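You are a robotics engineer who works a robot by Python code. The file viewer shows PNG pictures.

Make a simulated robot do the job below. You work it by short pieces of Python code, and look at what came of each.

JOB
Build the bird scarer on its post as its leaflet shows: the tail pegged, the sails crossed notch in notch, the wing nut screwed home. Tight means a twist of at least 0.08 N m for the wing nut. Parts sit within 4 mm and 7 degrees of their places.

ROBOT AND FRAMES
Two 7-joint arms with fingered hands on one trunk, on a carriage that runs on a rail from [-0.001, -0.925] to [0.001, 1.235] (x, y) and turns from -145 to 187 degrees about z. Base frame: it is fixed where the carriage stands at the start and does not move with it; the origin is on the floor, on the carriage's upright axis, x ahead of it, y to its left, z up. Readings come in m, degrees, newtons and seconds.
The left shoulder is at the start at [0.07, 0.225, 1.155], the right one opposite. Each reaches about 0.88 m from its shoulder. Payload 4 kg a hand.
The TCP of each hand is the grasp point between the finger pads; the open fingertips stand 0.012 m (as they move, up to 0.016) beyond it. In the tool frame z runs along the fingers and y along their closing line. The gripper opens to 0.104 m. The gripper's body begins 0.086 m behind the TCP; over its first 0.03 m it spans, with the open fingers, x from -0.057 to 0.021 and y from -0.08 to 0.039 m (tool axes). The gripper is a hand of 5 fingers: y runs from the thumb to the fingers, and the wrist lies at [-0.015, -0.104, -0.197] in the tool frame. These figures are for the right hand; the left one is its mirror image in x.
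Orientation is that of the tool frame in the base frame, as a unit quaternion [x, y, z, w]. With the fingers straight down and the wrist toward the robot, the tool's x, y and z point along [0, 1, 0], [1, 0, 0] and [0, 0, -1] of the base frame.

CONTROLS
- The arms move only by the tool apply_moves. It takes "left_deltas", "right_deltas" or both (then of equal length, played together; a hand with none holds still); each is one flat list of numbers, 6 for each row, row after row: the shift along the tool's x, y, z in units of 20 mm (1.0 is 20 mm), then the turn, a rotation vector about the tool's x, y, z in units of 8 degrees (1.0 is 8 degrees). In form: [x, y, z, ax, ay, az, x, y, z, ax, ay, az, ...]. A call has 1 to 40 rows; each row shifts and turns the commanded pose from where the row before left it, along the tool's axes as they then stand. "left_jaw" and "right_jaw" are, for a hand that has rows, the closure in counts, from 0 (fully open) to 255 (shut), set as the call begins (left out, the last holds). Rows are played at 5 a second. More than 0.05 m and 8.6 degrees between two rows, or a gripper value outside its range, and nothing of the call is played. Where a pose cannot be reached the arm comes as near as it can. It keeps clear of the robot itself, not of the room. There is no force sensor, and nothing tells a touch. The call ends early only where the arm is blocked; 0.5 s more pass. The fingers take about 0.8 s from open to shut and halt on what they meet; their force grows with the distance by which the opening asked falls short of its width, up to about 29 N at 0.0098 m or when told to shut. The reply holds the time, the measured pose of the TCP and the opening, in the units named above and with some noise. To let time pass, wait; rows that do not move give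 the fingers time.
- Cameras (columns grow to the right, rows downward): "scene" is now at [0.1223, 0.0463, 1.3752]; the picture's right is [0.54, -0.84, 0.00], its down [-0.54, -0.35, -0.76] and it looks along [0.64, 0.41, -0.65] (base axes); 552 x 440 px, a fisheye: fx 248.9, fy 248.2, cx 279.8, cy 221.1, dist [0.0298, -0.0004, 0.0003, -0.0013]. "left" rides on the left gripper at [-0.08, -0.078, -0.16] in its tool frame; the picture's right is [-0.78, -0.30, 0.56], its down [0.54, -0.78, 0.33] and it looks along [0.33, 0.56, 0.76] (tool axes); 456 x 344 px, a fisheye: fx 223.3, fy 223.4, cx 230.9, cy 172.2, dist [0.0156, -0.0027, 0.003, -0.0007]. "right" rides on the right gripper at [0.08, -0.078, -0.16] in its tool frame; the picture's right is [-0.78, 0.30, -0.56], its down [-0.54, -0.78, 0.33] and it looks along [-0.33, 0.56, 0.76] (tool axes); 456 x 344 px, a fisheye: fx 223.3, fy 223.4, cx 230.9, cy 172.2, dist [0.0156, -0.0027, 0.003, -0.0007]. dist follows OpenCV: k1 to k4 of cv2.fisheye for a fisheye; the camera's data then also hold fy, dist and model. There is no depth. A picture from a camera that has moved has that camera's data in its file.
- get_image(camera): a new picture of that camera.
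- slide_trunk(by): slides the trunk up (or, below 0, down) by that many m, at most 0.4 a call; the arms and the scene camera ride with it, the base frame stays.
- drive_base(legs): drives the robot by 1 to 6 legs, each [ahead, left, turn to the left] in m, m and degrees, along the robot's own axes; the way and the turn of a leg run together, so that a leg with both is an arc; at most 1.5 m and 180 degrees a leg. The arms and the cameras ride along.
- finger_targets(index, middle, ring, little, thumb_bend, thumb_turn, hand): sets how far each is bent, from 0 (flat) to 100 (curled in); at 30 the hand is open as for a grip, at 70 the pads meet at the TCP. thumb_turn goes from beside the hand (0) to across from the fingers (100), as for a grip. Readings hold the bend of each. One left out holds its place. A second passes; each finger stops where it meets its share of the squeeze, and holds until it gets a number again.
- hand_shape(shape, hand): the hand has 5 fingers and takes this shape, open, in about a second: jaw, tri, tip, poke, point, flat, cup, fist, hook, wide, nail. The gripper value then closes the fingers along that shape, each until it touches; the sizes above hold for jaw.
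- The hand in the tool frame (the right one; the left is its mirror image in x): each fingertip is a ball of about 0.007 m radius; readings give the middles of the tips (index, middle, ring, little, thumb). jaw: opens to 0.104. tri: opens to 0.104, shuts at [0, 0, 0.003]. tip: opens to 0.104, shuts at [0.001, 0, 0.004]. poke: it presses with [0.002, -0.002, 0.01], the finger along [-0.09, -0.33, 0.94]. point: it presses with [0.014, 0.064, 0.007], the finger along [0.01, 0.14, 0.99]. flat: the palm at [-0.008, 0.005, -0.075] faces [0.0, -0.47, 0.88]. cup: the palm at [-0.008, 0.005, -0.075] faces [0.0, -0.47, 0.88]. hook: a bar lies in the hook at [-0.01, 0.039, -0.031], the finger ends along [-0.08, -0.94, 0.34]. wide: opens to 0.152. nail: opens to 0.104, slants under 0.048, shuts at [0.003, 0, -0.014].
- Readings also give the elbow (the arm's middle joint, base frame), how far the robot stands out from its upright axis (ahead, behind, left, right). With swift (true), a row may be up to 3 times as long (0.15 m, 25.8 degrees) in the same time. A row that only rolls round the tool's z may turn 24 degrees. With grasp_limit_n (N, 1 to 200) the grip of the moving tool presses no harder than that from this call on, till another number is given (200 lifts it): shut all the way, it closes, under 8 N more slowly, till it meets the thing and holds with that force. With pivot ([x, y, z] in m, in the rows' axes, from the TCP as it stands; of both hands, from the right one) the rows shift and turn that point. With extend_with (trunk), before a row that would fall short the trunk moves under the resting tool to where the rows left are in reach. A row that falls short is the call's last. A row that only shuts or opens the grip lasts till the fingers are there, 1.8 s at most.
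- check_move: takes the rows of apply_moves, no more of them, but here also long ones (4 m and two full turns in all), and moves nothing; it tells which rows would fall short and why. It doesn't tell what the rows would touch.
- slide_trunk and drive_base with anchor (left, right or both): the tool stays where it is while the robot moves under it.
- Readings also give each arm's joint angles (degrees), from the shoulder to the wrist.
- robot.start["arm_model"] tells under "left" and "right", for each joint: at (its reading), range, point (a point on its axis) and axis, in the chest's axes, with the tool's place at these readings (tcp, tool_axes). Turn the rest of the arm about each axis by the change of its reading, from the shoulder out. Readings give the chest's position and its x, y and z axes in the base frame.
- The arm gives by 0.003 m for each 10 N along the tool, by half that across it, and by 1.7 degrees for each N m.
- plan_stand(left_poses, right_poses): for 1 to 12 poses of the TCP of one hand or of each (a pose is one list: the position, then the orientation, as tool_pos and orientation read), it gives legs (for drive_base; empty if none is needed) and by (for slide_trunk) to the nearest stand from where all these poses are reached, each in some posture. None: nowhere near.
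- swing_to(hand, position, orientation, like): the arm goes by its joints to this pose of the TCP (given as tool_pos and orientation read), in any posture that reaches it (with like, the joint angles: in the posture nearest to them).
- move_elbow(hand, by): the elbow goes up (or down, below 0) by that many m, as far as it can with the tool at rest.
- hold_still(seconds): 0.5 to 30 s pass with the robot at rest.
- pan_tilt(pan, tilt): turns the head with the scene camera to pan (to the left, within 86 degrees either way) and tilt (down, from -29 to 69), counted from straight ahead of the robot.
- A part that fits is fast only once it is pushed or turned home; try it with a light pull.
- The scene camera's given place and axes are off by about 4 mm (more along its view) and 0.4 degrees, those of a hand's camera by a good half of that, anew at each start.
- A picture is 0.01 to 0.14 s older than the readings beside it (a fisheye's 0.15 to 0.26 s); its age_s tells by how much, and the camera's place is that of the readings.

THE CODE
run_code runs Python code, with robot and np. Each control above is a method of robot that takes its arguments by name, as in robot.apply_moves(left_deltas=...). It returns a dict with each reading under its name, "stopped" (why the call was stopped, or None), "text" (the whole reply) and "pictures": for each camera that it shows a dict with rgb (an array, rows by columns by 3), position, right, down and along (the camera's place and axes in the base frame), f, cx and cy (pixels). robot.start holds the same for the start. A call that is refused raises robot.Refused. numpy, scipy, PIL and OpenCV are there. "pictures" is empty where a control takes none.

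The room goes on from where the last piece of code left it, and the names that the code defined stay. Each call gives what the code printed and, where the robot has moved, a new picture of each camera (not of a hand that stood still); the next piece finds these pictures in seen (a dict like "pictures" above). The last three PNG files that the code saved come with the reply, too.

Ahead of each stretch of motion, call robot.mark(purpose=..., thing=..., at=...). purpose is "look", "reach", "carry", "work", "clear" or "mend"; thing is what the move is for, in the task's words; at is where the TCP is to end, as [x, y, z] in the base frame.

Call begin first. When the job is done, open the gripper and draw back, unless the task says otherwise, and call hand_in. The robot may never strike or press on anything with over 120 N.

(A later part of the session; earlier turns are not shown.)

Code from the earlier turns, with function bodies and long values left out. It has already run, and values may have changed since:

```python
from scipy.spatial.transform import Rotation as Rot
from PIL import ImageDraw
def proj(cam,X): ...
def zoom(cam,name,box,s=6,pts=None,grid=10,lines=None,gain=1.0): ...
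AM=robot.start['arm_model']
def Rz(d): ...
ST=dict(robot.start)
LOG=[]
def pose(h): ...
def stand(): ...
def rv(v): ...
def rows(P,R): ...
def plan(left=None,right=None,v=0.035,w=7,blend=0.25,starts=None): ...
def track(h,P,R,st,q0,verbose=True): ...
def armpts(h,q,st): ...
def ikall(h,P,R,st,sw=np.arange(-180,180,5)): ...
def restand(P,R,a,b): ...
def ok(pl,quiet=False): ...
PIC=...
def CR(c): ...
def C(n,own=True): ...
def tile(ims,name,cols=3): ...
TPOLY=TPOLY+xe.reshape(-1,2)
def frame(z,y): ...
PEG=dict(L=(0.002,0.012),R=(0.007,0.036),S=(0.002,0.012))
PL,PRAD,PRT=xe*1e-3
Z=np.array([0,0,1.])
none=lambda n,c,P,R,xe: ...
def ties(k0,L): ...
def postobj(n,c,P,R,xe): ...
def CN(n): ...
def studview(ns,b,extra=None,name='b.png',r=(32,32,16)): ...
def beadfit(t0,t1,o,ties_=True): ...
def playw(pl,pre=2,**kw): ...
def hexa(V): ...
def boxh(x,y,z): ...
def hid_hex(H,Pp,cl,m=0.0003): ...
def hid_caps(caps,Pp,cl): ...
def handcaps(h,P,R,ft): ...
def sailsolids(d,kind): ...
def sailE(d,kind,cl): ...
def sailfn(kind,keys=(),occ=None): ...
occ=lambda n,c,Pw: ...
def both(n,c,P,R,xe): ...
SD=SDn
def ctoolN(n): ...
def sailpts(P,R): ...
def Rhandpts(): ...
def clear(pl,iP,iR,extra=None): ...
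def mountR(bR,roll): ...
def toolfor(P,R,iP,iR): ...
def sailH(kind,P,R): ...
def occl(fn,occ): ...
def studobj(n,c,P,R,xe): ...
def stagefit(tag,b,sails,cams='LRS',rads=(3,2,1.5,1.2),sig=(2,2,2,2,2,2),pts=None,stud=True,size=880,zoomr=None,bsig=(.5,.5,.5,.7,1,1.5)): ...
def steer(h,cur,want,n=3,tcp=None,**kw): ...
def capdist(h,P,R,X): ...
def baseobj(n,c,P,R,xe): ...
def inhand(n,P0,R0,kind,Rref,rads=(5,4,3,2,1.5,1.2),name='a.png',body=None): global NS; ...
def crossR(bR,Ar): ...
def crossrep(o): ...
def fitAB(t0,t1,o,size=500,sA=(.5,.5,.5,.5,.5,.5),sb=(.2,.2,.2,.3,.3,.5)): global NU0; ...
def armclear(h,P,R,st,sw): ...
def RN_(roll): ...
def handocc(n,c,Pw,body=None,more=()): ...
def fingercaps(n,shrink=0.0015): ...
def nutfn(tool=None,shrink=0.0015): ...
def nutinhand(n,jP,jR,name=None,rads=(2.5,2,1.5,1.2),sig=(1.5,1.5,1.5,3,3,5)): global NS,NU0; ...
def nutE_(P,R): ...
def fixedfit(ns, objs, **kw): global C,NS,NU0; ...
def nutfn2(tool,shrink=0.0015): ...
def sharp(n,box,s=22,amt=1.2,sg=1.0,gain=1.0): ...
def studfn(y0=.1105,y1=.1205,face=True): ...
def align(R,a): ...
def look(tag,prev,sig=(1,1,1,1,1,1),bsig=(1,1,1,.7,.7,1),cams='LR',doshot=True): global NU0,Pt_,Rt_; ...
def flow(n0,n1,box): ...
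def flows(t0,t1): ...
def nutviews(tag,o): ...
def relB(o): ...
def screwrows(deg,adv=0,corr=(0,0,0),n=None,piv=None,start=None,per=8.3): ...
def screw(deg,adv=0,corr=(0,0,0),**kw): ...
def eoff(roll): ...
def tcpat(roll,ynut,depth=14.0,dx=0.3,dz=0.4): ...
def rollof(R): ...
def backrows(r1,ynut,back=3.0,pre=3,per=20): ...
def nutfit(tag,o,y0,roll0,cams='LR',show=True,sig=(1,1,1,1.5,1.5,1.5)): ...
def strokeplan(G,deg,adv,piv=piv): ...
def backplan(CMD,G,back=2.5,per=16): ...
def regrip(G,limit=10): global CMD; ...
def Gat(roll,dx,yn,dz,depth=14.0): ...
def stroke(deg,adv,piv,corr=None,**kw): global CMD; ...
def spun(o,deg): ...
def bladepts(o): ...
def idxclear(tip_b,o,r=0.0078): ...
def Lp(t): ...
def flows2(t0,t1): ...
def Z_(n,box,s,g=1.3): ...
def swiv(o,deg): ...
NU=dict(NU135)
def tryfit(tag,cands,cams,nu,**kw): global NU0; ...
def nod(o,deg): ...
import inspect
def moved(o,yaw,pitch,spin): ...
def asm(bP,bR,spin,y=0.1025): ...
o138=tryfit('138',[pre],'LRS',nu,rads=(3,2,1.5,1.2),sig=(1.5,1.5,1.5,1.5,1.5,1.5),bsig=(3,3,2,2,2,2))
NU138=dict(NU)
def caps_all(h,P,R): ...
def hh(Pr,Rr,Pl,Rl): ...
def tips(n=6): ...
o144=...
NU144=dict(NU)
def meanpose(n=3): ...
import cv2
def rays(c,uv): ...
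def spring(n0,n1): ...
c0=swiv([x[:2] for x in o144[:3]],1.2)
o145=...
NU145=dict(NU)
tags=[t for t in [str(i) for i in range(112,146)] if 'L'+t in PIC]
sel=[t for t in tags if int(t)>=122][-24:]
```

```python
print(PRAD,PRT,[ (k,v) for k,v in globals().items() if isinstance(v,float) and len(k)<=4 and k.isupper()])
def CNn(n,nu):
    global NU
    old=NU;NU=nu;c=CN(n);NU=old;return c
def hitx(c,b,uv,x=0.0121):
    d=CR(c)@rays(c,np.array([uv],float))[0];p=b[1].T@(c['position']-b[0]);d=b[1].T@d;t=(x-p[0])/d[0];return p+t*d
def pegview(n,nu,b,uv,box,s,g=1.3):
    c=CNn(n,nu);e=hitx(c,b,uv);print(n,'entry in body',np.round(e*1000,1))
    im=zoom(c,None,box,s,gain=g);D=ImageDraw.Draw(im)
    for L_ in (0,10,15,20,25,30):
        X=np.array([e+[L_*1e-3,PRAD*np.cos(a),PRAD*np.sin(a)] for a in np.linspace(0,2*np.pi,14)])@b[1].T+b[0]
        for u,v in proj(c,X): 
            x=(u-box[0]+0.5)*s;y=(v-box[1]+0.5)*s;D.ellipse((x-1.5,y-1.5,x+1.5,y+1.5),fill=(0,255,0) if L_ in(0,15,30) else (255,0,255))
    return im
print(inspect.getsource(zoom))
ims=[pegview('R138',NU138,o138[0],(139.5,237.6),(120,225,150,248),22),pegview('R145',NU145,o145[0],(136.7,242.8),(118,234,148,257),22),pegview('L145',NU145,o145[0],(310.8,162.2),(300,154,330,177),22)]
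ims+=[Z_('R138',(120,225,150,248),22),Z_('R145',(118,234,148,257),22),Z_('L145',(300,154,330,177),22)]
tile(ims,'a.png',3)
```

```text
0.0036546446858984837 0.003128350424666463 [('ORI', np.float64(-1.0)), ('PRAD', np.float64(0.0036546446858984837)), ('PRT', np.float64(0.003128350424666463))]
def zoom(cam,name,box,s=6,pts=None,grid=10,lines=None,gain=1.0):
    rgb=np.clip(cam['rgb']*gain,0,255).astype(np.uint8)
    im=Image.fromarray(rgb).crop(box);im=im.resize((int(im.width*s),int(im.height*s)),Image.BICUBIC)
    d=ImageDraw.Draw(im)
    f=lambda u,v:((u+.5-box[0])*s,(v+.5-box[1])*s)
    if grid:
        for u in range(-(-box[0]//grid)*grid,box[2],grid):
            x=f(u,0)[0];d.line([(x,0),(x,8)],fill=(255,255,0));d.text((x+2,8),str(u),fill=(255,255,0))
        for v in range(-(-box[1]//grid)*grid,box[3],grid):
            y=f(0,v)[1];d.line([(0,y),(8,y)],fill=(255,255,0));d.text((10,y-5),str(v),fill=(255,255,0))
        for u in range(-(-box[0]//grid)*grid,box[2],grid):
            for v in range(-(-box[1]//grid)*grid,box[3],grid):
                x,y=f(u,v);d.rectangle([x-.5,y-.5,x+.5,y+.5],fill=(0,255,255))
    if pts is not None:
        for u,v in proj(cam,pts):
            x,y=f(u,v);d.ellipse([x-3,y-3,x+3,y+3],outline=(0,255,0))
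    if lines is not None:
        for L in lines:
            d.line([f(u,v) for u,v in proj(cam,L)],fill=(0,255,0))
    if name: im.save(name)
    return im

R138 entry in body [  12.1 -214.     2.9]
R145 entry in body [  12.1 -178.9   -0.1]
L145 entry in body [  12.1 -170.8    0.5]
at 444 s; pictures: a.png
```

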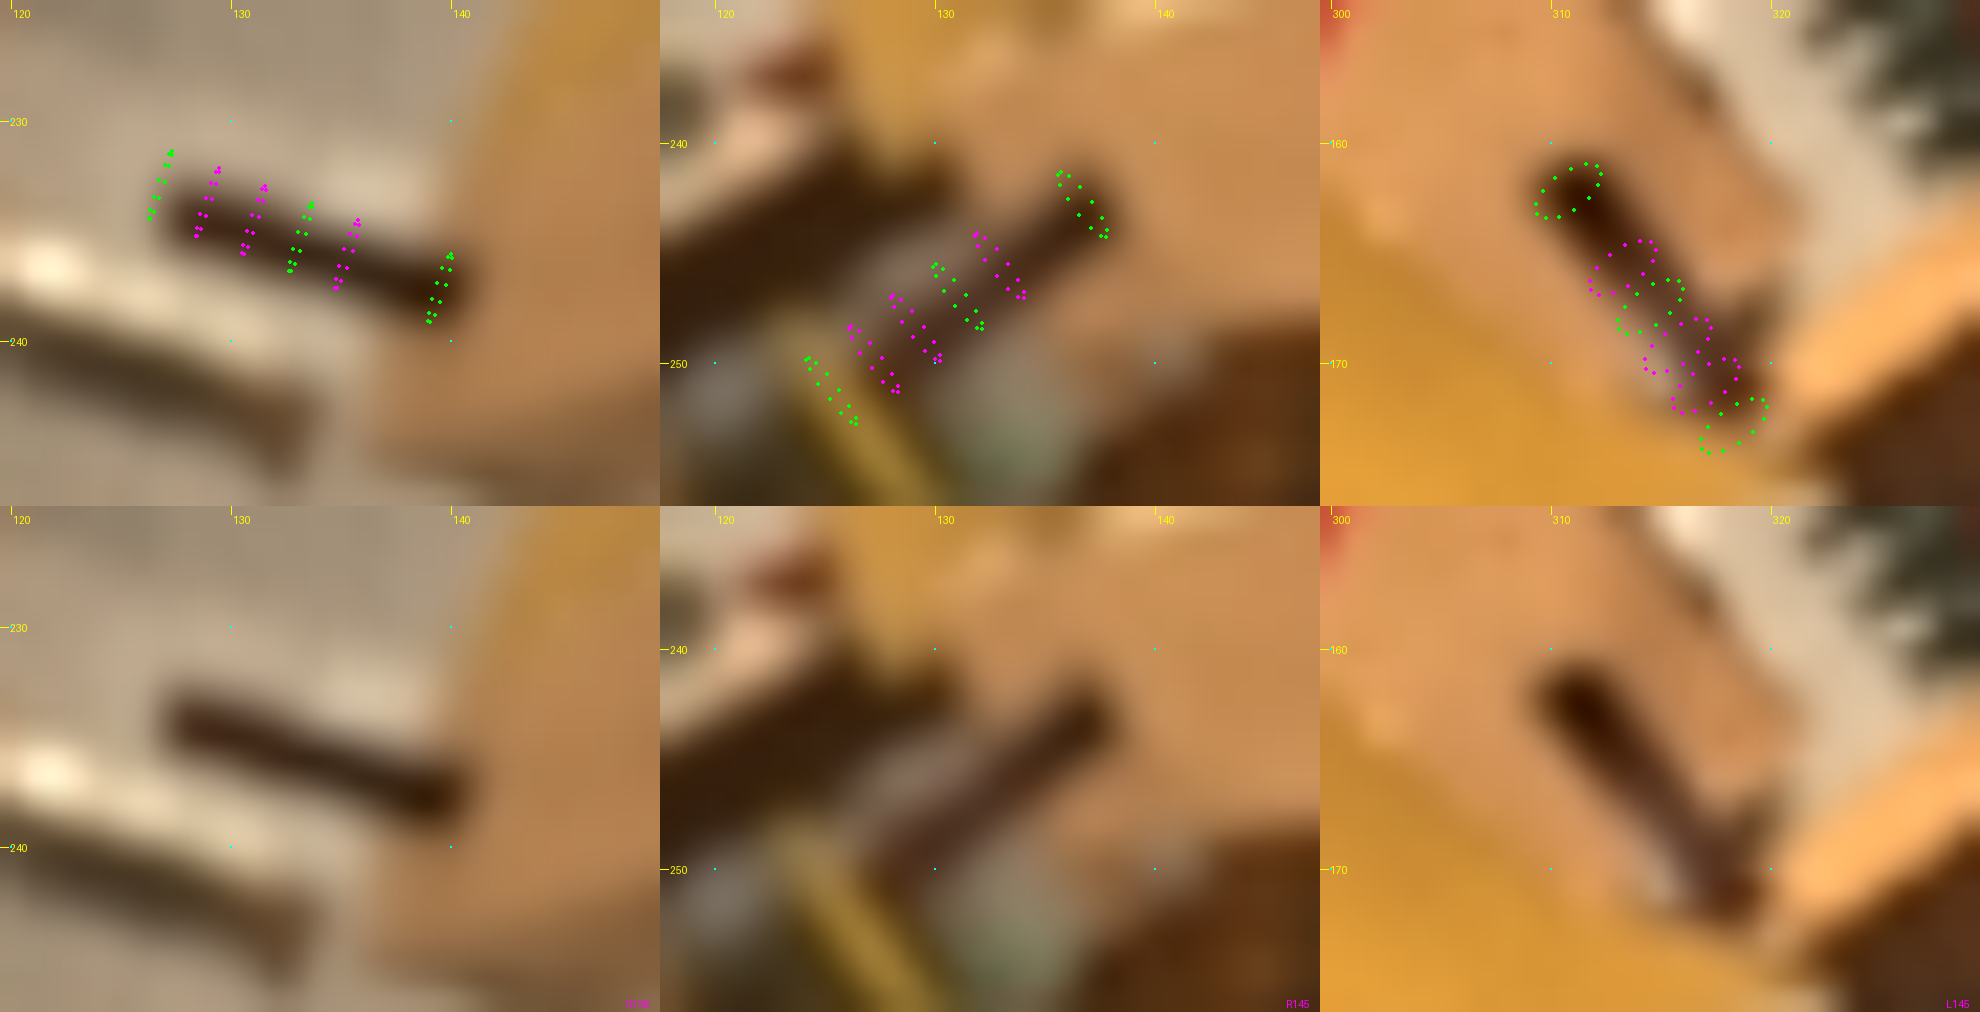

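```python
import types
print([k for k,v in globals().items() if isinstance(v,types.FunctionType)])
last=None
for k in sorted([k for k in PIC if k[0] in 'SRL' and k[1:].isdigit() and 'st' in PIC[k]],key=lambda k:(int(k[1:]),k)):
    s=PIC[k]['st'];n_=int(k[1:])
    if n_==last or n_>75: continue
    last=n_
    print(n_,s['t'],np.round(s['robot x, y, heading'],2)[1:],round(s['chest position'][2],2),'L',np.round(s['left_tool_pos'],3),np.round(Rot.from_quat(s['left_orientation']).as_matrix()[:,2],1),s['left_shape'],'R',np.round(s['right_tool_pos'],3),np.round(Rot.from_quat(s['right_orientation']).as_matrix()[:,2],1),s['right_shape'])
```

```text
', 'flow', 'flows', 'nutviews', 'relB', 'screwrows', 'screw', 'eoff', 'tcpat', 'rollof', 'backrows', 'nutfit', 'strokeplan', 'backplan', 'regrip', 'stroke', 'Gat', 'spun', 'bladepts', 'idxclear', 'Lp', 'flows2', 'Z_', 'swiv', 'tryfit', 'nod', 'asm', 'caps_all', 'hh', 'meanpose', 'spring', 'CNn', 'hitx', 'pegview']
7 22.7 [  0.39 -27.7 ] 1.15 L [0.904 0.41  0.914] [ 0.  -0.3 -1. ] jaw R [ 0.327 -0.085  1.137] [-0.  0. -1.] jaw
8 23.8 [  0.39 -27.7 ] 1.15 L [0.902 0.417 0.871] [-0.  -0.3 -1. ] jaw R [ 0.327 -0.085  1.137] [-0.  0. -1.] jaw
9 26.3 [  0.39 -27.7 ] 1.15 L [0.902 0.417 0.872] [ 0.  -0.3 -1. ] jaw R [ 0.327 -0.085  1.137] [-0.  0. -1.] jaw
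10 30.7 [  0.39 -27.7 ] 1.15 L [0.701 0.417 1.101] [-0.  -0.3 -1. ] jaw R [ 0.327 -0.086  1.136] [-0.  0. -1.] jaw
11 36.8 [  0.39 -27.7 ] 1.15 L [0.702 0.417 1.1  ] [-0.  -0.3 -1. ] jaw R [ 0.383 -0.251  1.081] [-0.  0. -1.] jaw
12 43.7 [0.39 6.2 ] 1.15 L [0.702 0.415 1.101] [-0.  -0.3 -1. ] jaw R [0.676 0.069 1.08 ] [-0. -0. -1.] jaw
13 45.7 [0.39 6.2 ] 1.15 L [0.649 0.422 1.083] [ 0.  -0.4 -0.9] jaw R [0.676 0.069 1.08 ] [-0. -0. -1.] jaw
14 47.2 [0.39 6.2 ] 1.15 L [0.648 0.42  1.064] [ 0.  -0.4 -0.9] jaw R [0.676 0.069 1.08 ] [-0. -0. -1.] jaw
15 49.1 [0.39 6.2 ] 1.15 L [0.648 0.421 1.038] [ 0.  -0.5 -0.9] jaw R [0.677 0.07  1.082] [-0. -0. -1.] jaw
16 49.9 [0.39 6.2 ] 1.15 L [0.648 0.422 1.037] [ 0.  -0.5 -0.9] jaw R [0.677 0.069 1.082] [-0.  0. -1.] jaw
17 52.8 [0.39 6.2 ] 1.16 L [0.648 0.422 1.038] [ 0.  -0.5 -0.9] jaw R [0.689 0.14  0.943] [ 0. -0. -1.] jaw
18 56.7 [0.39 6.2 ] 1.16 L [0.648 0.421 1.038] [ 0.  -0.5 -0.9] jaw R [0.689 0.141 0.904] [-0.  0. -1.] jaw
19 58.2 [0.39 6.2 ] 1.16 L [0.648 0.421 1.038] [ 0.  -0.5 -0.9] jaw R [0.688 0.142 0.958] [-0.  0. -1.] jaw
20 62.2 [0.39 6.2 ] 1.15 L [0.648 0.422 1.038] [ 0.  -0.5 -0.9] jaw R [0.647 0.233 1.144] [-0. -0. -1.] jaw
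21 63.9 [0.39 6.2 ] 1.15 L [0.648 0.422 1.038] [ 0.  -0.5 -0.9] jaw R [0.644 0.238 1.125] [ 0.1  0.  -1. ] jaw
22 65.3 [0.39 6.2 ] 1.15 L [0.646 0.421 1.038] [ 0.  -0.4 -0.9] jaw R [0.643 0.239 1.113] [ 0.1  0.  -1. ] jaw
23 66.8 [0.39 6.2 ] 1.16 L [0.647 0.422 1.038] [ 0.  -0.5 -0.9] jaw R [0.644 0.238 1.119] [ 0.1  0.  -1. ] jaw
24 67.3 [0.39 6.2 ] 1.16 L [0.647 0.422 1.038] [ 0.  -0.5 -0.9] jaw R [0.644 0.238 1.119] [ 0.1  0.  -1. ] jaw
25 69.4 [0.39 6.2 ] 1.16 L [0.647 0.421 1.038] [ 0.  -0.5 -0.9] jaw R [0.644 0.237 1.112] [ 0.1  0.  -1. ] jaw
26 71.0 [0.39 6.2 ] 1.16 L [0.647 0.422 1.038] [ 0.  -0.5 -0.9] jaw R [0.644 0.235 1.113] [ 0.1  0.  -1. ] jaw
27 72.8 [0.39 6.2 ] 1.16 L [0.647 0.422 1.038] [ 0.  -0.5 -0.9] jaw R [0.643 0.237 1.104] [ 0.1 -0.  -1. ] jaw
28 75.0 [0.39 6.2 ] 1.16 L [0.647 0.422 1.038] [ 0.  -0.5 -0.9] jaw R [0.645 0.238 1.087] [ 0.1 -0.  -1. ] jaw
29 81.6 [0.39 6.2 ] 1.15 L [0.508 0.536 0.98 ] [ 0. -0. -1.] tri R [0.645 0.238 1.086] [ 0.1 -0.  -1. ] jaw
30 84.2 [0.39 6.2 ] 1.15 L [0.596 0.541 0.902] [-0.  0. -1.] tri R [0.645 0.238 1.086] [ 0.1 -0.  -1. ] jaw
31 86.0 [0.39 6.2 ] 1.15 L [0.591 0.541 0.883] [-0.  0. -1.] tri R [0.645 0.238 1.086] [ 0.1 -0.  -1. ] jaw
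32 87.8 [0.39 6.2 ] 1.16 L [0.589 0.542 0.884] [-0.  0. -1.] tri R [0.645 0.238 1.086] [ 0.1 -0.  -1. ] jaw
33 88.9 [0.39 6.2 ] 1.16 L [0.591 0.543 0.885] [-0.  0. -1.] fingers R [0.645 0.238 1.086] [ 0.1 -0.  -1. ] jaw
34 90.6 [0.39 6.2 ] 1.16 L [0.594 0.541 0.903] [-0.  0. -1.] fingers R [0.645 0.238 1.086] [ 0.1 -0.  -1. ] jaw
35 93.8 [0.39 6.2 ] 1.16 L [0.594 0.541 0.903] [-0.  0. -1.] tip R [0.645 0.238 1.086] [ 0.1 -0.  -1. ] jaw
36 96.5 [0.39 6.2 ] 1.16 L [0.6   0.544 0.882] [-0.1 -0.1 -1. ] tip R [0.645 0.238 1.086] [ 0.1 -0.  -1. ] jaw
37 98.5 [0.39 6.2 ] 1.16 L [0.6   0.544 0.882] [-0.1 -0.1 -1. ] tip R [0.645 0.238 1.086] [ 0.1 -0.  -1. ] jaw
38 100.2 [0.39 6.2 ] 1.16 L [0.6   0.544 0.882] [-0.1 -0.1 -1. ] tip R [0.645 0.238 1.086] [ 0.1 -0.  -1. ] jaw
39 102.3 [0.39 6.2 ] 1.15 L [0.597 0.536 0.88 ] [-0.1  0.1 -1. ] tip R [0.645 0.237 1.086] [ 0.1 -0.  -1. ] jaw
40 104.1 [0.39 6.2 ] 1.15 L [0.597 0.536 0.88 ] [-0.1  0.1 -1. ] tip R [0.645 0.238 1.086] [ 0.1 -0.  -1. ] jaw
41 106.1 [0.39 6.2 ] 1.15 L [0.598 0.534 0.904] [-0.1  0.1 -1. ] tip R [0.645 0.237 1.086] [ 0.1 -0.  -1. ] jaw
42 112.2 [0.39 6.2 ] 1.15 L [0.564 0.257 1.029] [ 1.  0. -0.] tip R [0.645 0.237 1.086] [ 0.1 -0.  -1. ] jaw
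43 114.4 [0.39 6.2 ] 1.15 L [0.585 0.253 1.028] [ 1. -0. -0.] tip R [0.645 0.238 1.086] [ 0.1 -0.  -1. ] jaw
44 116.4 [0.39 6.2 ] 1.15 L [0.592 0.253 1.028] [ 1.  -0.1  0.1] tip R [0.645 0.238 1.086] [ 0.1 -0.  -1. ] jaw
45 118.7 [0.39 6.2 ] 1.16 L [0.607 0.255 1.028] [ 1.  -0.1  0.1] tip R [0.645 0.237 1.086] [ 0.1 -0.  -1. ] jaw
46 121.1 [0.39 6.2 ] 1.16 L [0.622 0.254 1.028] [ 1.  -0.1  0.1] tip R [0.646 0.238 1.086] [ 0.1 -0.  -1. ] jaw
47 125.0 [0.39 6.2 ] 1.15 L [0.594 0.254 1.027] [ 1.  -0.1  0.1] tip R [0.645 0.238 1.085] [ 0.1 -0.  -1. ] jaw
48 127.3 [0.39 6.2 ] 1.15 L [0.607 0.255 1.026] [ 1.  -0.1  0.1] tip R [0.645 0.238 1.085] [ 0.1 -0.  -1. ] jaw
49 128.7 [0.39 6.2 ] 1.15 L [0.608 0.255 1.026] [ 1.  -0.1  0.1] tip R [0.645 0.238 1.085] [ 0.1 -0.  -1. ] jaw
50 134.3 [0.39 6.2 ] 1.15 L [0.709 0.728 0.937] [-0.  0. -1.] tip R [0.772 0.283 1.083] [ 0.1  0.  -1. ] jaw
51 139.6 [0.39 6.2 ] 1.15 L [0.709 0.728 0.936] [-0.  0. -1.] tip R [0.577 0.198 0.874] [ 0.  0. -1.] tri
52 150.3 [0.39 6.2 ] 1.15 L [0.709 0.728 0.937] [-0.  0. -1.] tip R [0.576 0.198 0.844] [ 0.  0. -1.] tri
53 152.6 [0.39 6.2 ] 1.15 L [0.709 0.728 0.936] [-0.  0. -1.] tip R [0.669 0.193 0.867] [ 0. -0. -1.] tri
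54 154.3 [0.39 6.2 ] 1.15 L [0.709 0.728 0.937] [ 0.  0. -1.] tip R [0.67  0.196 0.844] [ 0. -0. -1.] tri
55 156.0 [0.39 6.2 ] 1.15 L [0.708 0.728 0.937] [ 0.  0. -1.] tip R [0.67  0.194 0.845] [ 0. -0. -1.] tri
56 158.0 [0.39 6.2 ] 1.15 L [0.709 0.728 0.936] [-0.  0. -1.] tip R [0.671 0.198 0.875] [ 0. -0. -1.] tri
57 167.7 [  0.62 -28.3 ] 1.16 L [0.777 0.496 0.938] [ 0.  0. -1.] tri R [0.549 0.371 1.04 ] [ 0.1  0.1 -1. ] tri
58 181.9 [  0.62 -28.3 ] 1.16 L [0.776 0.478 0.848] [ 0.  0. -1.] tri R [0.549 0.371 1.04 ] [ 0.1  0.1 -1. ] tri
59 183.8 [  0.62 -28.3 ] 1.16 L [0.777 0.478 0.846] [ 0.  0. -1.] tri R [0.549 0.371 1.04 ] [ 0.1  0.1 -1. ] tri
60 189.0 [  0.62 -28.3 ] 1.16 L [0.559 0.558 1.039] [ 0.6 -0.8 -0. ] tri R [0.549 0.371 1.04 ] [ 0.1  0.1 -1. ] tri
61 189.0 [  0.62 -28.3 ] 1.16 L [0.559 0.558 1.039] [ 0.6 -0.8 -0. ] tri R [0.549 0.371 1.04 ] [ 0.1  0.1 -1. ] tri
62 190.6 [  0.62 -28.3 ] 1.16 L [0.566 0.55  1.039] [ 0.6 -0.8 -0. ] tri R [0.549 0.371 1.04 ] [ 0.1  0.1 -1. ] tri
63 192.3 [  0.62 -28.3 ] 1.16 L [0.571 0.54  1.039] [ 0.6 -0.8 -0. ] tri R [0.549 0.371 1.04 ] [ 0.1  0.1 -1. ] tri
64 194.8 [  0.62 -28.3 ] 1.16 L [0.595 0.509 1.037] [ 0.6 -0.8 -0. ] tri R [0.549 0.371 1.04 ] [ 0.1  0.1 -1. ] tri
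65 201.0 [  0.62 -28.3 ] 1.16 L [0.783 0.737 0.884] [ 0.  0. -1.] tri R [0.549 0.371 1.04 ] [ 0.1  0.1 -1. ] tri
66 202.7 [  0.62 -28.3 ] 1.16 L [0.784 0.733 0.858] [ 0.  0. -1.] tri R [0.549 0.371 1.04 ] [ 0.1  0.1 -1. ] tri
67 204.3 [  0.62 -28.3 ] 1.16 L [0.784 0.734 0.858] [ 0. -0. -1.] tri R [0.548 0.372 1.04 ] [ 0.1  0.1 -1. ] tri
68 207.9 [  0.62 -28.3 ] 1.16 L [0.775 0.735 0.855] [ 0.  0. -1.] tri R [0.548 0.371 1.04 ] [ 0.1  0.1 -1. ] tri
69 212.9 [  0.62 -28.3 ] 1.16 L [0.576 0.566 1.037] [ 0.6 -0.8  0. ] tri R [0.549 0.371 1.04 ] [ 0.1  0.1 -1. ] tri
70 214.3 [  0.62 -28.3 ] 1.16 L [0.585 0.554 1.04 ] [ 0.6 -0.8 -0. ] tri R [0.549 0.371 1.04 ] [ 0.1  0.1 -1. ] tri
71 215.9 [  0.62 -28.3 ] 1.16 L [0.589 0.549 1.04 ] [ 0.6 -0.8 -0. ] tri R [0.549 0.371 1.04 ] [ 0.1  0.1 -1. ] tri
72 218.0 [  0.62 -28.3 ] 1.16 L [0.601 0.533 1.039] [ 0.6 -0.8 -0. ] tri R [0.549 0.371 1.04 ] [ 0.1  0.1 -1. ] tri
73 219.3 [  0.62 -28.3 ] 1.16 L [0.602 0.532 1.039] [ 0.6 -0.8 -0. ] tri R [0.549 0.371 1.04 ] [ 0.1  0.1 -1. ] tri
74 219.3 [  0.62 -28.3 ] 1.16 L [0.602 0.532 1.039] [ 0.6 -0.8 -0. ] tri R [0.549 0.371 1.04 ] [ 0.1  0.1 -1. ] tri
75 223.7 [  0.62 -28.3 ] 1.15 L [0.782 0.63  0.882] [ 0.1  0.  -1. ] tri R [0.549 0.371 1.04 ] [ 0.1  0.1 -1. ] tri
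at 444 s; pictures: none, as the robot has not moved
```

```python
seen_=set()
for k,v in PIC.items():
    s=v.get('st')
    if not s: continue
    for h in ('left','right'):
        if h+'_shape' not in s: continue
        key=(h,s[h+'_shape'],round(s[h+'_gripper_width']*100))
        if key not in seen_ and key[2]>=5: seen_.add(key);print(k,key,np.round(np.array(s[h+'_fingertips'])*1000).tolist())
NU=dict(NU145);Pt_,Rt_=ctoolN('R145');P,R=pose('right')
Aw=o145[1];Bw=o145[2];Cc=(Aw[0]+Bw[0])/2
Bf=Rot.from_euler('xyz',[1.2,0,35.0],degrees=True).as_matrix();ub=Bf[:,1].copy();AX=-ub
print('tool in cross frame',np.round(Bf.T@(Pt_-Aw[0])*1000,1),'roll',rollof(Rt_),'tool z',np.round(np.degrees(Bf.T@Rt_[:,2]),1))
```

```text
S7 ('left', 'jaw', 7) [[-6.0, 41.0, 4.0], [10.0, 41.0, 4.0], [27.0, 42.0, -0.0], [42.0, 42.0, -12.0], [-0.0, -42.0, 3.0]]
S7 ('right', 'jaw', 10) [[6.0, 58.0, 3.0], [-11.0, 60.0, 4.0], [-28.0, 59.0, -0.0], [-43.0, 57.0, -19.0], [0.0, -60.0, 3.0]]
S29 ('left', 'tri', 10) [[-8.0, 57.0, 3.0], [8.0, 58.0, 5.0], [25.0, -7.0, -53.0], [37.0, -9.0, -57.0], [1.0, -59.0, 2.0]]
S51 ('right', 'tri', 10) [[9.0, 57.0, 2.0], [-10.0, 58.0, 4.0], [-26.0, -7.0, -56.0], [-36.0, -10.0, -61.0], [-0.0, -59.0, 2.0]]
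L58 ('left', 'tri', 5) [[-8.0, 29.0, 4.0], [10.0, 29.0, 4.0], [25.0, -7.0, -55.0], [37.0, -8.0, -62.0], [0.0, -31.0, 3.0]]
L96 ('right', 'tri', 6) [[8.0, 37.0, 4.0], [-10.0, 37.0, 4.0], [-25.0, -7.0, -56.0], [-37.0, -8.0, -62.0], [0.0, -38.0, 3.0]]
tool in cross frame [ 4.4 22.6  5.8] roll 59.9970465243418 tool z [ -2.6 -57.2  -1.6]
at 444 s; pictures: none, as the robot has not moved
```

```python
O=Cc-Bf@[0,0.1025,0];print('body origin',O,'post',o145[3][0])
PG=O+Bf@[0,-0.180,0];print('peg',PG)
def jawcaps(P,R,w):
    y=w/2+0.007;C_=[]
    for x,zt,dz in ((0.006,0.004,0),(-0.011,0.004,0),(-0.028,0,0),(-0.043,-0.014,0.004)):
        t=np.array([x,y,zt]);dip=t+[0,0.006,-0.016];pip=np.array([x*1.05,0.033+0.35*(y-0.017),-0.033+min(zt,0)*0.6]);mcp=np.array([x*1.05+0.002,0.028,-0.078])
        C_+=[(t,dip,.008),(dip,pip,.0105),(pip,mcp,.012)]
    t=np.array([0,-y,0.003]);ip=t+[0,-0.008,-0.021];mp=np.array([0,-0.037+0.4*(t[1]+0.018),-0.047]);cm=np.array([-0.004,-0.03,-0.09])
    C_+=[(t,ip,.009),(ip,mp,.012),(mp,cm,.02)]
    for x in (0.002,-0.018,-0.038): C_+=[(np.array([x,0.018,-0.090]),np.array([x*0.6,-0.05,-0.135]),.02)]
    C_+=[(np.array([-0.012,-0.06,-0.15]),np.array([-0.015,-0.104,-0.197]),.04),(np.array([0.08,-0.078,-0.16]),np.array([0.05,-0.09,-0.19]),0.03)]
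    return [(P+R@a,P+R@b,r) for a,b,r in C_]
def cd(caps,X):
    m=1
    for a,b,r in caps:
        t=np.clip((X-a)@(b-a)/((b-a)@(b-a)),0,1);m=min(m,np.linalg.norm(X-a-t[:,None]*(b-a),axis=1).min()-r)
    return int(round(m*1000))
from matplotlib.path import Path as MP
```

```text
body origin [0.6475 0.4318 1.0335] post [0.6468 0.4347 0.824 ]
peg [0.7507 0.2844 1.0298]
Traceback (most recent call last):
  File "code262", line 18, in <module>
    from matplotlib.path import Path as MP
ModuleNotFoundError: No module named 'matplotlib'
at 444 s; pictures: none, as the robot has not moved
```

```python
poly=TPOLY.astype(np.float32)
FIN=np.array([[x,y,z] for y in np.arange(-126,47,3.) for z in np.arange(8,123,3.) for x in(-2.5,2.5) if cv2.pointPolygonTest(poly,(float(y),float(z)),False)>=0]+[[x,*(TPOLY[i]+t*(TPOLY[(i+1)%11]-TPOLY[i]))] for i in range(6) for t in np.linspace(0,1,25) for x in(-2.5,2.5)])*1e-3+[0,-0.18,0]
BAR=np.array([[x,y,z] for y in np.arange(-0.225,0.076,0.004) for x in(-.0122,0,.0122) for z in(-.0151,0,.0151)])
PST=np.array([[0.0128*np.cos(a),0.0128*np.sin(a),z] for a in np.linspace(0,6.28,8) for z in np.arange(-0.2,-0.01,0.01)])
Wd=lambda X:X@Bf.T+O
def level(deg):
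    Q=rv(-ub*deg);return np.r_[sailpts(Cc+Q@(Aw[0]-Cc),Q@Aw[1]),sailpts(Cc+Q@(Bw[0]-Cc),Q@Bw[1])]
SAIL0,SAIL1=level(0),level(8)
def pegpose(a,dx=0,back=0,tw=0):
    z=-(ub*np.sin(np.radians(a))+Bf[:,2]*np.cos(np.radians(a)));R_=frame(z,Bf[:,0]);R_=R_@rv(np.array([tw,0,0.]))
    return PG+Bf[:,0]*dx-R_@[0.006,0,0.002+back],R_
for a in (30,35,40,45,50,55,60):
    out=[]
    for w,dx in ((0.095,0),(0.057,-0.001)):
        c_=jawcaps(*pegpose(a,dx),w);out+=[cd(c_,Wd(FIN)),cd(c_,Wd(BAR)),cd(c_,SAIL1)]
    print(a,'open: fin,bar,sails',out[:3],'shut',out[3:])
```

```text
30 open: fin,bar,sails [8, 25, 109] shut [7, 14, 109]
35 open: fin,bar,sails [13, 24, 103] shut [12, 14, 104]
40 open: fin,bar,sails [17, 23, 99] shut [17, 14, 100]
45 open: fin,bar,sails [21, 22, 91] shut [18, 14, 91]
50 open: fin,bar,sails [23, 20, 81] shut [19, 14, 82]
55 open: fin,bar,sails [24, 18, 74] shut [20, 14, 74]
60 open: fin,bar,sails [24, 15, 69] shut [20, 12, 69]
at 444 s; pictures: none, as the robot has not moved
```

```python
print(np.array(AM['right']['range']))
Pp,Rp=pegpose(45);Wr=Pp+Rp@[-0.015,-0.104,-0.197];print('tcp',Pp,'wrist',Wr,np.round(Rp,2))
for y in (0.9,0.8,0.7,0.6):
  for hd in (-28.5,-15,0,15):
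    st=(y,hd,1.155);o=[a for a in ikall('right',Pp,Rp,st) if a[2][1]<90 and -20<a[1]<130]
    txt=[]
    for sg in (-1,1):
        oo=[(a,cd([(a[3],Wr,0.05)],SAIL1)) for a in o if a[2][5]*sg>0]
        if oo:
            for sw in (30,60):
                z=[x for x in oo if x[0][1]==sw]
                if z: txt.append(f"sw{sw} m{z[0][0][0]:.0f} cl{z[0][1]} q{np.round(z[0][0][2]).astype(int).tolist()}")
    print(y,hd,' | '.join(txt))
```

```text
[[ -66.  170.]
 [ -23.  147.]
 [-147.  147.]
 [   2.  144.]
 [-164.  164.]
 [-115.  115.]
 [-172.  172.]]
tcp [0.7524 0.282  1.0354] wrist [0.5952 0.3252 1.1879] [[-0.41  0.82  0.4 ]
 [ 0.59  0.57 -0.57]
 [-0.69  0.   -0.72]]
0.9 -28.5 
0.9 -15 
0.9 0 sw30 m39 cl29 q[71, 42, -18, 41, 47, -58, -74] | sw60 m39 cl60 q[79, 50, -52, 41, 71, -49, -67] | sw30 m31 cl29 q[71, 42, -18, 41, -133, 58, 106] | sw60 m39 cl60 q[79, 50, -52, 41, -109, 49, 113]
0.9 15 sw30 m50 cl11 q[46, 60, 8, 56, 48, -65, -73] | sw60 m54 cl56 q[51, 74, -23, 56, 70, -52, -64] | sw30 m32 cl11 q[46, 60, 8, 56, -132, 65, 107] | sw60 m54 cl56 q[51, 74, -23, 56, -110, 52, 116]
0.8 -28.5 
0.8 -15 sw30 m38 cl57 q[76, 17, -27, 40, 36, -56, -62] | sw60 m38 cl84 q[83, 24, -58, 40, 59, -48, -53] | sw30 m20 cl57 q[76, 17, -27, 40, -144, 56, 118] | sw60 m38 cl84 q[83, 24, -58, 40, -121, 48, 127]
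0.8 0 sw30 m49 cl50 q[60, 38, -14, 63, 35, -66, -57] | sw60 m60 cl92 q[71, 51, -47, 63, 54, -55, -44] | sw30 m19 cl50 q[60, 38, -14, 63, -145, 66, 123] | sw60 m36 cl92 q[71, 51, -47, 63, -126, 55, 136]
0.8 15 sw30 m43 cl41 q[38, 53, 11, 76, 38, -72, -58] | sw60 m57 cl91 q[40, 71, -14, 76, 55, -58, -43] | sw30 m22 cl41 q[38, 53, 11, 76, -142, 72, 122] | sw60 m35 cl91 q[40, 71, -14, 76, -125, 58, 137]
0.7 -28.5 sw30 m12 cl86 q[85, -11, -31, 19, 31, -46, -58] | sw60 m15 cl95 q[88, -8, -60, 19, 57, -43, -53] | sw30 m12 cl86 q[85, -11, -31, 19, -149, 46, 122] | sw60 m15 cl95 q[88, -8, -60, 19, -123, 43, 127]
0.7 -15 sw30 m35 cl80 q[70, 12, -28, 55, 25, -63, -48] | sw60 m44 cl112 q[79, 21, -57, 55, 45, -55, -35] | sw30 m9 cl80 q[70, 12, -28, 55, -155, 63, 132] | sw60 m27 cl112 q[79, 21, -57, 55, -135, 55, 145]
0.7 0 sw30 m42 cl78 q[57, 31, -16, 75, 26, -73, -46] | sw60 m53 cl112 q[69, 46, -48, 75, 43, -62, -29] | sw30 m10 cl78 q[57, 31, -16, 75, -154, 73, 134] | sw60 m21 cl112 q[69, 46, -48, 75, -137, 62, 151]
0.7 15 sw30 m37 cl71 q[39, 46, 6, 88, 29, -78, -46] | sw60 m50 cl112 q[44, 66, -21, 88, 44, -65, -28] | sw30 m13 cl71 q[39, 46, 6, 88, -151, 78, 134] | sw60 m20 cl112 q[44, 66, -21, 88, -136, 65, 152]
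0.6 -28.5 sw30 m7 cl101 q[78, -16, -34, 34, 19, -54, -43] | sw60 m13 cl112 q[85, -10, -61, 34, 42, -50, -33] | sw30 m3 cl101 q[78, -16, -34, 34, -161, 54, 137] | sw60 m13 cl112 q[85, -10, -61, 34, -138, 50, 147]
0.6 -15 sw30 m27 cl103 q[68, 4, -31, 61, 17, -68, -38] | sw60 m38 cl112 q[78, 15, -59, 61, 36, -61, -23] | sw30 m1 cl103 q[68, 4, -31, 61, -163, 68, 142] | sw60 m15 cl112 q[78, 15, -59, 61, -144, 61, 157]
0.6 0 sw30 m37 cl102 q[57, 23, -21, 81, 17, -78, -36] | sw60 m46 cl112 q[70, 38, -51, 81, 34, -69, -18] | sw30 m1 cl102 q[57, 23, -21, 81, -163, 78, 144] | sw60 m10 cl112 q[70, 38, -51, 81, -146, 69, 162]
0.6 15 sw30 m31 cl97 q[43, 39, -3, 95, 20, -84, -37] | sw60 m41 cl112 q[53, 59, -32, 95, 36, -74, -16] | sw30 m4 cl97 q[43, 39, -3, 95, -160, 84, 143] | sw60 m8 cl112 q[53, 59, -32, 95, -144, 74, 164]
at 444 s; pictures: none, as the robot has not moved
```

```python
print(type(LOG),len(LOG),str(LOG[-1])[:300] if len(LOG) else '')
FTO=[[.009,.057,.002],[-.0095,.058,.004],[-.026,-.007,-.056],[-.036,-.01,-.061],[0,-.059,.002]]
def tricaps(P,R,ft=FTO): return handcaps('right',P,R,ft)+[(P+R@[0.08,-0.078,-0.16],P+R@[0.05,-0.09,-0.19],0.03)]
for a in (45,50,55,60):
    Pq,Rq=pegpose(a);Pq=Pq-Rq@[0.003,0,0];c_=tricaps(Pq,Rq,[[.009,.035,.004],[-.009,.035,.004],0*np.zeros(3),np.zeros(3),[0,-.036,.003]]);print('tri',a,cd(c_,Wd(FIN)),cd(c_,Wd(BAR)))
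P,R=pose('right');off=P-Pt_;dR=R@Rt_.T
def cf(x,y,z,roll): return Aw[0]+Bf@np.array([x,y,z])*1e-3,RN_(roll)
R60=Rt_;R48=rv(AX*-12)@Rt_
def W_(x,y,z): return Aw[0]+Bf@np.array([x,y,z])*1e-3
way=[(W_(4.4,22.6,5.8),R60),(W_(4.4,25.6,5.8),R60),(W_(4.4,26,4.4),rv(AX*-5)@R60),(W_(4.4,23,3),rv(AX*-11)@R60),(W_(4.4,14,3),R48),(W_(4.4,7.5,2),R48),(W_(4.4,6.5,-2.5),R48),(W_(4.4,6.5,-6.5),R48),(W_(4.4,6.5,-9.2),R48),(W_(4.4,6.5,-11.2),R48),(W_(4.4,6.5,-12.3),R48),(W_(4.4,6.5,-12.6),R48),(W_(4.4,9,-9.5),R48),(W_(4.4,19,-7),R48)]
for p_,r_ in way:
    T_=[Bf.T@(p_+r_@np.array(FTO[i])-Aw[0])*1000 for i in (0,1,4)]
    # clearance of the middle tip over the near arm for a given sail angle
    cl=lambda ang:round(T_[1][2]*np.cos(np.radians(ang))+T_[1][0]*np.sin(np.radians(ang))-11.2-7,1)
    print(np.round(T_,0).astype(int).tolist(),'over arm at 9deg',cl(9),'at 1deg',cl(1))
```

```text
<class 'list'> 267 {'stopped': None, 't': 443.8, 'left_tool_pos': [0.7223, 0.5916, 1.0856], 'left_orientation': [0.602, -0.322, 0.649, 0.336], 'left_gripper_width': 0.0301, 'left_shape': 'tri', 'left_bend': [58.0, 58.0, 95.0, 96.0, 59.0, 100.0], 'left_fingertips': [[-0.0081, 0.0231, 0.0036], [0.0085, 0.0224, 0.0044], 
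tri 45 -11 14
tri 50 -10 14
tri 55 -10 14
tri 60 -7 9
[[-41, 22, 42], [-51, 21, 26], [55, 19, -24]] over arm at 9deg 0.0 at 1deg 7.4
[[-41, 25, 42], [-51, 24, 26], [55, 22, -24]] over arm at 9deg 0.0 at 1deg 7.4
[[-37, 25, 44], [-49, 24, 30], [53, 23, -30]] over arm at 9deg 3.6 at 1deg 10.8
[[-33, 22, 47], [-46, 21, 34], [49, 20, -36]] over arm at 9deg 8.1 at 1deg 14.8
[[-32, 13, 48], [-45, 12, 35], [48, 11, -37]] over arm at 9deg 9.0 at 1deg 15.7
[[-32, 7, 47], [-45, 5, 34], [48, 4, -38]] over arm at 9deg 8.0 at 1deg 14.7
[[-32, 6, 42], [-45, 4, 29], [48, 3, -42]] over arm at 9deg 3.6 at 1deg 10.2
[[-32, 6, 38], [-45, 4, 25], [48, 3, -46]] over arm at 9deg -0.4 at 1deg 6.2
[[-32, 6, 36], [-45, 4, 22], [48, 3, -49]] over arm at 9deg -3.1 at 1deg 3.5
[[-32, 6, 34], [-45, 4, 20], [48, 3, -51]] over arm at 9deg -5.0 at 1deg 1.5
[[-32, 6, 33], [-45, 4, 19], [48, 3, -52]] over arm at 9deg -6.1 at 1deg 0.4
[[-32, 6, 32], [-45, 4, 19], [48, 3, -52]] over arm at 9deg -6.4 at 1deg 0.1
[[-32, 8, 35], [-45, 7, 22], [48, 6, -49]] over arm at 9deg -3.3 at 1deg 3.2
[[-32, 18, 38], [-45, 17, 25], [48, 16, -47]] over arm at 9deg -0.9 at 1deg 5.7
at 444 s; pictures: none, as the robot has not moved
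```

```python
for i in range(len(LOG)-1):
    a_,b_=LOG[i].get('robot x, y, heading'),LOG[i+1].get('robot x, y, heading')
    if a_ and b_ and (abs(a_[1]-b_[1])>0.02 or abs(a_[2]-b_[2])>2): print(LOG[i]['t'],a_,LOG[i+1]['t'],b_,LOG[i+1]['stopped'])
ST2=(0.72,-8.0,1.155);st=stand()
way=[(W_(4.4,22.6,5.8),R60),(W_(4.4,25.6,5.8),R60),(W_(4.4,26,4.4),rv(AX*-5)@R60),(W_(4.4,23,3),rv(AX*-11)@R60),(W_(4.4,13,3),R48),(W_(4.4,5.5,2),R48),(W_(4.4,4,-2.5),R48),(W_(4.4,4,-6.5),R48),(W_(4.4,4,-9.2),R48),(W_(4.4,4,-11.2),R48),(W_(4.4,4,-12.3),R48),(W_(4.4,4,-12.6),R48),(W_(4.4,7,-9.5),R48),(W_(4.4,17,-7),R48),(W_(4,32,-4),rv(AX*-3)@R48)]
way=[(p_+off,dR@r_) for p_,r_ in way]
Pa_=Pp+Bf@[-0.10,0.085,0.135];Pb_,Rb_=restand(Pa_,Rp,ST2,st);print('after drive',Pa_,'before',Pb_)
R0_=way[-1][1]
mid1=(W_(-15,75,15),rv(AX*-35)@R48);mid2=(W_(-110,85,90),rv(Bf[:,0]*15)@Rz(-10)@RN_(-45))
print('tilt check',np.round(mid2[1][:,2],2))
Pl,Rl=pose('left');PlE=Pl+ub*0.17+Z*0.09+Bf[:,0]*0.02
p2=plan(left=[(Pl+Z*0.03+ub*0.04,Rl),(PlE,Rl)],right=[mid1,mid2,(Pb_,Rb_)],w=7.8,starts={'right':way[-1]})
n1=len(way)
pl={'right':(np.r_[[w[0] for w in way],p2['right'][0][1:]],np.r_[[w[1] for w in way],p2['right'][1][1:]]),'left':(np.r_[[Pl]*n1,p2['left'][0][1:]],np.r_[[Rl]*n1,p2['left'][1][1:]])}
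rr=rows(*pl['right']);print(len(rr),'max step mm',np.linalg.norm(rr[:,:3],axis=1).max()*20,'deg',np.linalg.norm(rr[:,3:],axis=1).max()*8)
print(ok(pl))
ALL=np.r_[SAIL1,Wd(FIN),Wd(BAR),Wd(PST)]
qs,e=track('right',*pl['right'],st,ST['right_joint angles']);ql,el=track('left',*pl['left'],st,ST['left_joint angles']);print(e,el)
for i in range(n1-1,len(qs),2):
    p_,r_=pl['right'][0][i],pl['right'][1][i];o_=armpts('right',qs[i],st);ol=armpts('left',ql[i],st)
    print(i,np.round(p_,3),'hand',cd(tricaps(p_,r_),ALL),'forearm',cd([(o_[3],o_[5],.05)],ALL),'hands',hh(p_,r_,pl['left'][0][i],pl['left'][1][i]),'left',cd(caps_all('left',pl['left'][0][i],pl['left'][1][i]),ALL),np.round(qs[i]).astype(int),'Lelbow',np.round(ol[3],2))
for t in np.linspace(0,1,6):
    s_=(st[0]+t*(ST2[0]-st[0]),st[1]+t*(ST2[1]-st[1]),st[2]);p_,r_=restand(Pb_,Rb_,st,s_);pL,rL=restand(PlE,Rl,st,s_);o_=armpts('right',qs[-1],s_);ol=armpts('left',ql[-1],s_)
    print('drive',round(t,1),np.round(p_,3),cd(tricaps(p_,r_),ALL),cd([(o_[3],o_[5],.05)],ALL),'left',np.round(pL,3),cd(caps_all('left',pL,rL),ALL),np.round(ol[3],2),'Relbow',np.round(o_[3],2))
```

```text
3.4 [-0.0009, 0.5034, -0.0] 6.1 [-0.0036, 0.3878, -27.7] None
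36.8 [-0.0036, 0.3878, -27.7] 42.2 [0.0008, 0.391, 6.2] None
160.5 [0.0008, 0.391, 6.2] 165.9 [0.0035, 0.6166, -28.3] None
249.3 [0.0036, 0.6167, -28.3] 258.0 [-0.0006, 1.0112, -28.5] None
after drive [0.6234 0.2919 1.1721] before [0.434  0.392  1.1721]
tilt check [ 0.4  -0.87 -0.28]
35 max step mm 20.691336139298173 deg 7.286634960584457
right 35 rows ok
left 35 rows ok
True
3.8655224817081885e-08 0.0023120730847588653
14 [0.579 0.54  1.032] hand 16 forearm 174 hands 41 left 10 [  56   -1  -61   54  -68 -102  136] Lelbow [0.44 1.   1.04]
16 [0.567 0.547 1.038] hand 26 forearm 182 hands 57 left 18 [  54    4  -64   62  -70 -101  126] Lelbow [0.44 1.01 1.03]
18 [0.547 0.56  1.047] hand 40 forearm 197 hands 81 left 35 [ 52  11 -68  74 -73 -98 109] Lelbow [0.44 1.02 1.01]
20 [0.526 0.563 1.059] hand 57 forearm 212 hands 111 left 54 [ 51  19 -69  87 -72 -92  93] Lelbow [0.43 1.03 1.  ]
22 [0.507 0.551 1.077] hand 62 forearm 229 hands 131 left 72 [ 53  27 -69 100 -62 -87  76] Lelbow [0.43 1.04 0.99]
24 [0.487 0.54  1.095] hand 68 forearm 226 hands 146 left 91 [ 54  34 -67 111 -51 -82  59] Lelbow [0.43 1.05 0.98]
26 [0.468 0.529 1.113] hand 70 forearm 229 hands 163 left 111 [ 59  41 -67 118 -35 -80  44] Lelbow [0.43 1.06 0.97]
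28 [0.451 0.511 1.13 ] hand 71 forearm 235 hands 182 left 130 [ 66  47 -65 123 -15 -79  30] Lelbow [0.43 1.07 0.97]
30 [0.445 0.473 1.144] hand 67 forearm 229 hands 213 left 145 [ 74  53 -62 119  12 -72  18] Lelbow [0.43 1.08 0.96]
32 [0.44  0.435 1.157] hand 72 forearm 235 hands 250 left 158 [ 81  55 -59 110  37 -70  -1] Lelbow [0.43 1.09 0.96]
34 [0.435 0.4   1.169] hand 90 forearm 251 hands 288 left 172 [ 88  53 -58  96  55 -75 -19] Lelbow [0.44 1.1  0.96]
drive 0.0 [0.434 0.392 1.172] 95 255 left [0.641 0.742 1.179] 175 [0.44 1.1  0.96] Relbow [0.03 0.45 1.16]
drive 0.2 [0.477 0.366 1.172] 84 229 left [0.659 0.731 1.179] 165 [0.43 1.08 0.96] Relbow [0.07 0.39 1.16]
drive 0.4 [0.518 0.344 1.172] 87 207 left [0.673 0.72  1.179] 157 [0.42 1.05 0.96] Relbow [0.11 0.34 1.16]
drive 0.6 [0.556 0.324 1.172] 92 192 left [0.684 0.71  1.179] 148 [0.41 1.02 0.96] Relbow [0.15 0.29 1.16]
drive 0.8 [0.591 0.307 1.172] 103 184 left [0.691 0.701 1.179] 140 [0.39 0.99 0.96] Relbow [0.19 0.25 1.16]
drive 1.0 [0.623 0.292 1.172] 98 184 left [0.695 0.693 1.179] 133 [0.38 0.96 0.96] Relbow [0.22 0.2  1.16]
at 444 s; pictures: scene
```

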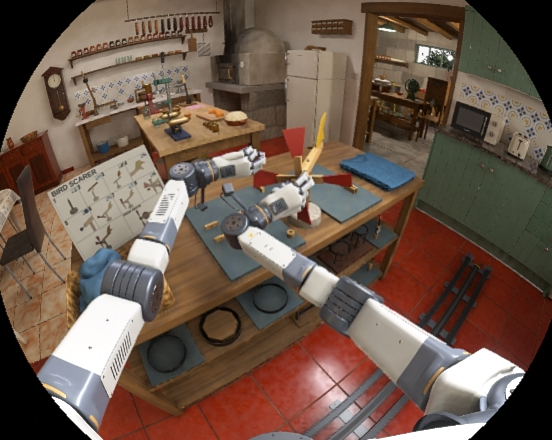

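```python
Sk=[k for k in PIC if k[0]=='S']
print([(k,np.round(PIC[k]['position'],2).tolist()) for k in Sk[:60:6]+Sk[60::8]])
def cloth(n):
    a=PIC[n]['rgb'].astype(float);m=((a[...,2]>a[...,0]*1.5)&(a[...,2]>a[...,1]*1.15)&(a[...,2]>60)).astype(np.uint8)
    k,lab,stt,cen=cv2.connectedComponentsWithStats(m);return [(stt[i].tolist(),np.round(cen[i]).tolist()) for i in range(1,k) if stt[i][4]>60]
for n in Sk[:2]+['S58','S145']: 
    if n in PIC: print(n,cloth(n))
cand=[k for k in Sk if 'st' in PIC[k] and PIC[k]['st']['robot x, y, heading'][1]>0.9]
print(cand)
tile([zoom(C(n),None,(0,100,300,440),2.2) for n in (cand[0],cand[len(cand)//2],'S145')],'a.png',3)
```

```text
[('S0', [0.12, 0.05, 1.38]), ('S9', [0.13, 0.37, 1.37]), ('S16', [0.14, 0.39, 1.38]), ('S24', [0.14, 0.39, 1.38]), ('S32', [0.14, 0.39, 1.38]), ('S43', [0.14, 0.39, 1.37]), ('S49', [0.14, 0.39, 1.37]), ('S56', [0.14, 0.39, 1.38]), ('S64', [0.12, 0.54, 1.38]), ('S74', [0.12, 0.54, 1.38]), ('S83', [0.12, 0.54, 1.38]), ('S98', [0.12, 0.94, 1.38]), ('S116', [0.11, 0.94, 1.38]), ('S134', [0.12, 0.94, 1.38]), ('S144', [0.12, 0.94, 1.38])]
S0 [([153, 144, 21, 17, 147], [164.0, 150.0]), ([387, 225, 89, 104, 6316], [436.0, 277.0])]
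S1 [([201, 165, 58, 47, 1639], [232.0, 188.0]), ([525, 275, 27, 78, 1284], [539.0, 308.0])]
S145 [([341, 153, 73, 37, 1347], [379.0, 170.0]), ([82, 250, 37, 47, 840], [96.0, 270.0])]
['S87', 'S88', 'S94', 'S95', 'S98', 'S100', 'S101', 'S104', 'S105', 'S110', 'S111', 'S112', 'S116', 'S117', 'S121', 'S122', 'S125', 'S126', 'S129', 'S130', 'S134', 'S135', 'S136', 'S137', 'S138', 'S141', 'S142', 'S143', 'S144', 'S145']
at 444 s; pictures: a.png
```

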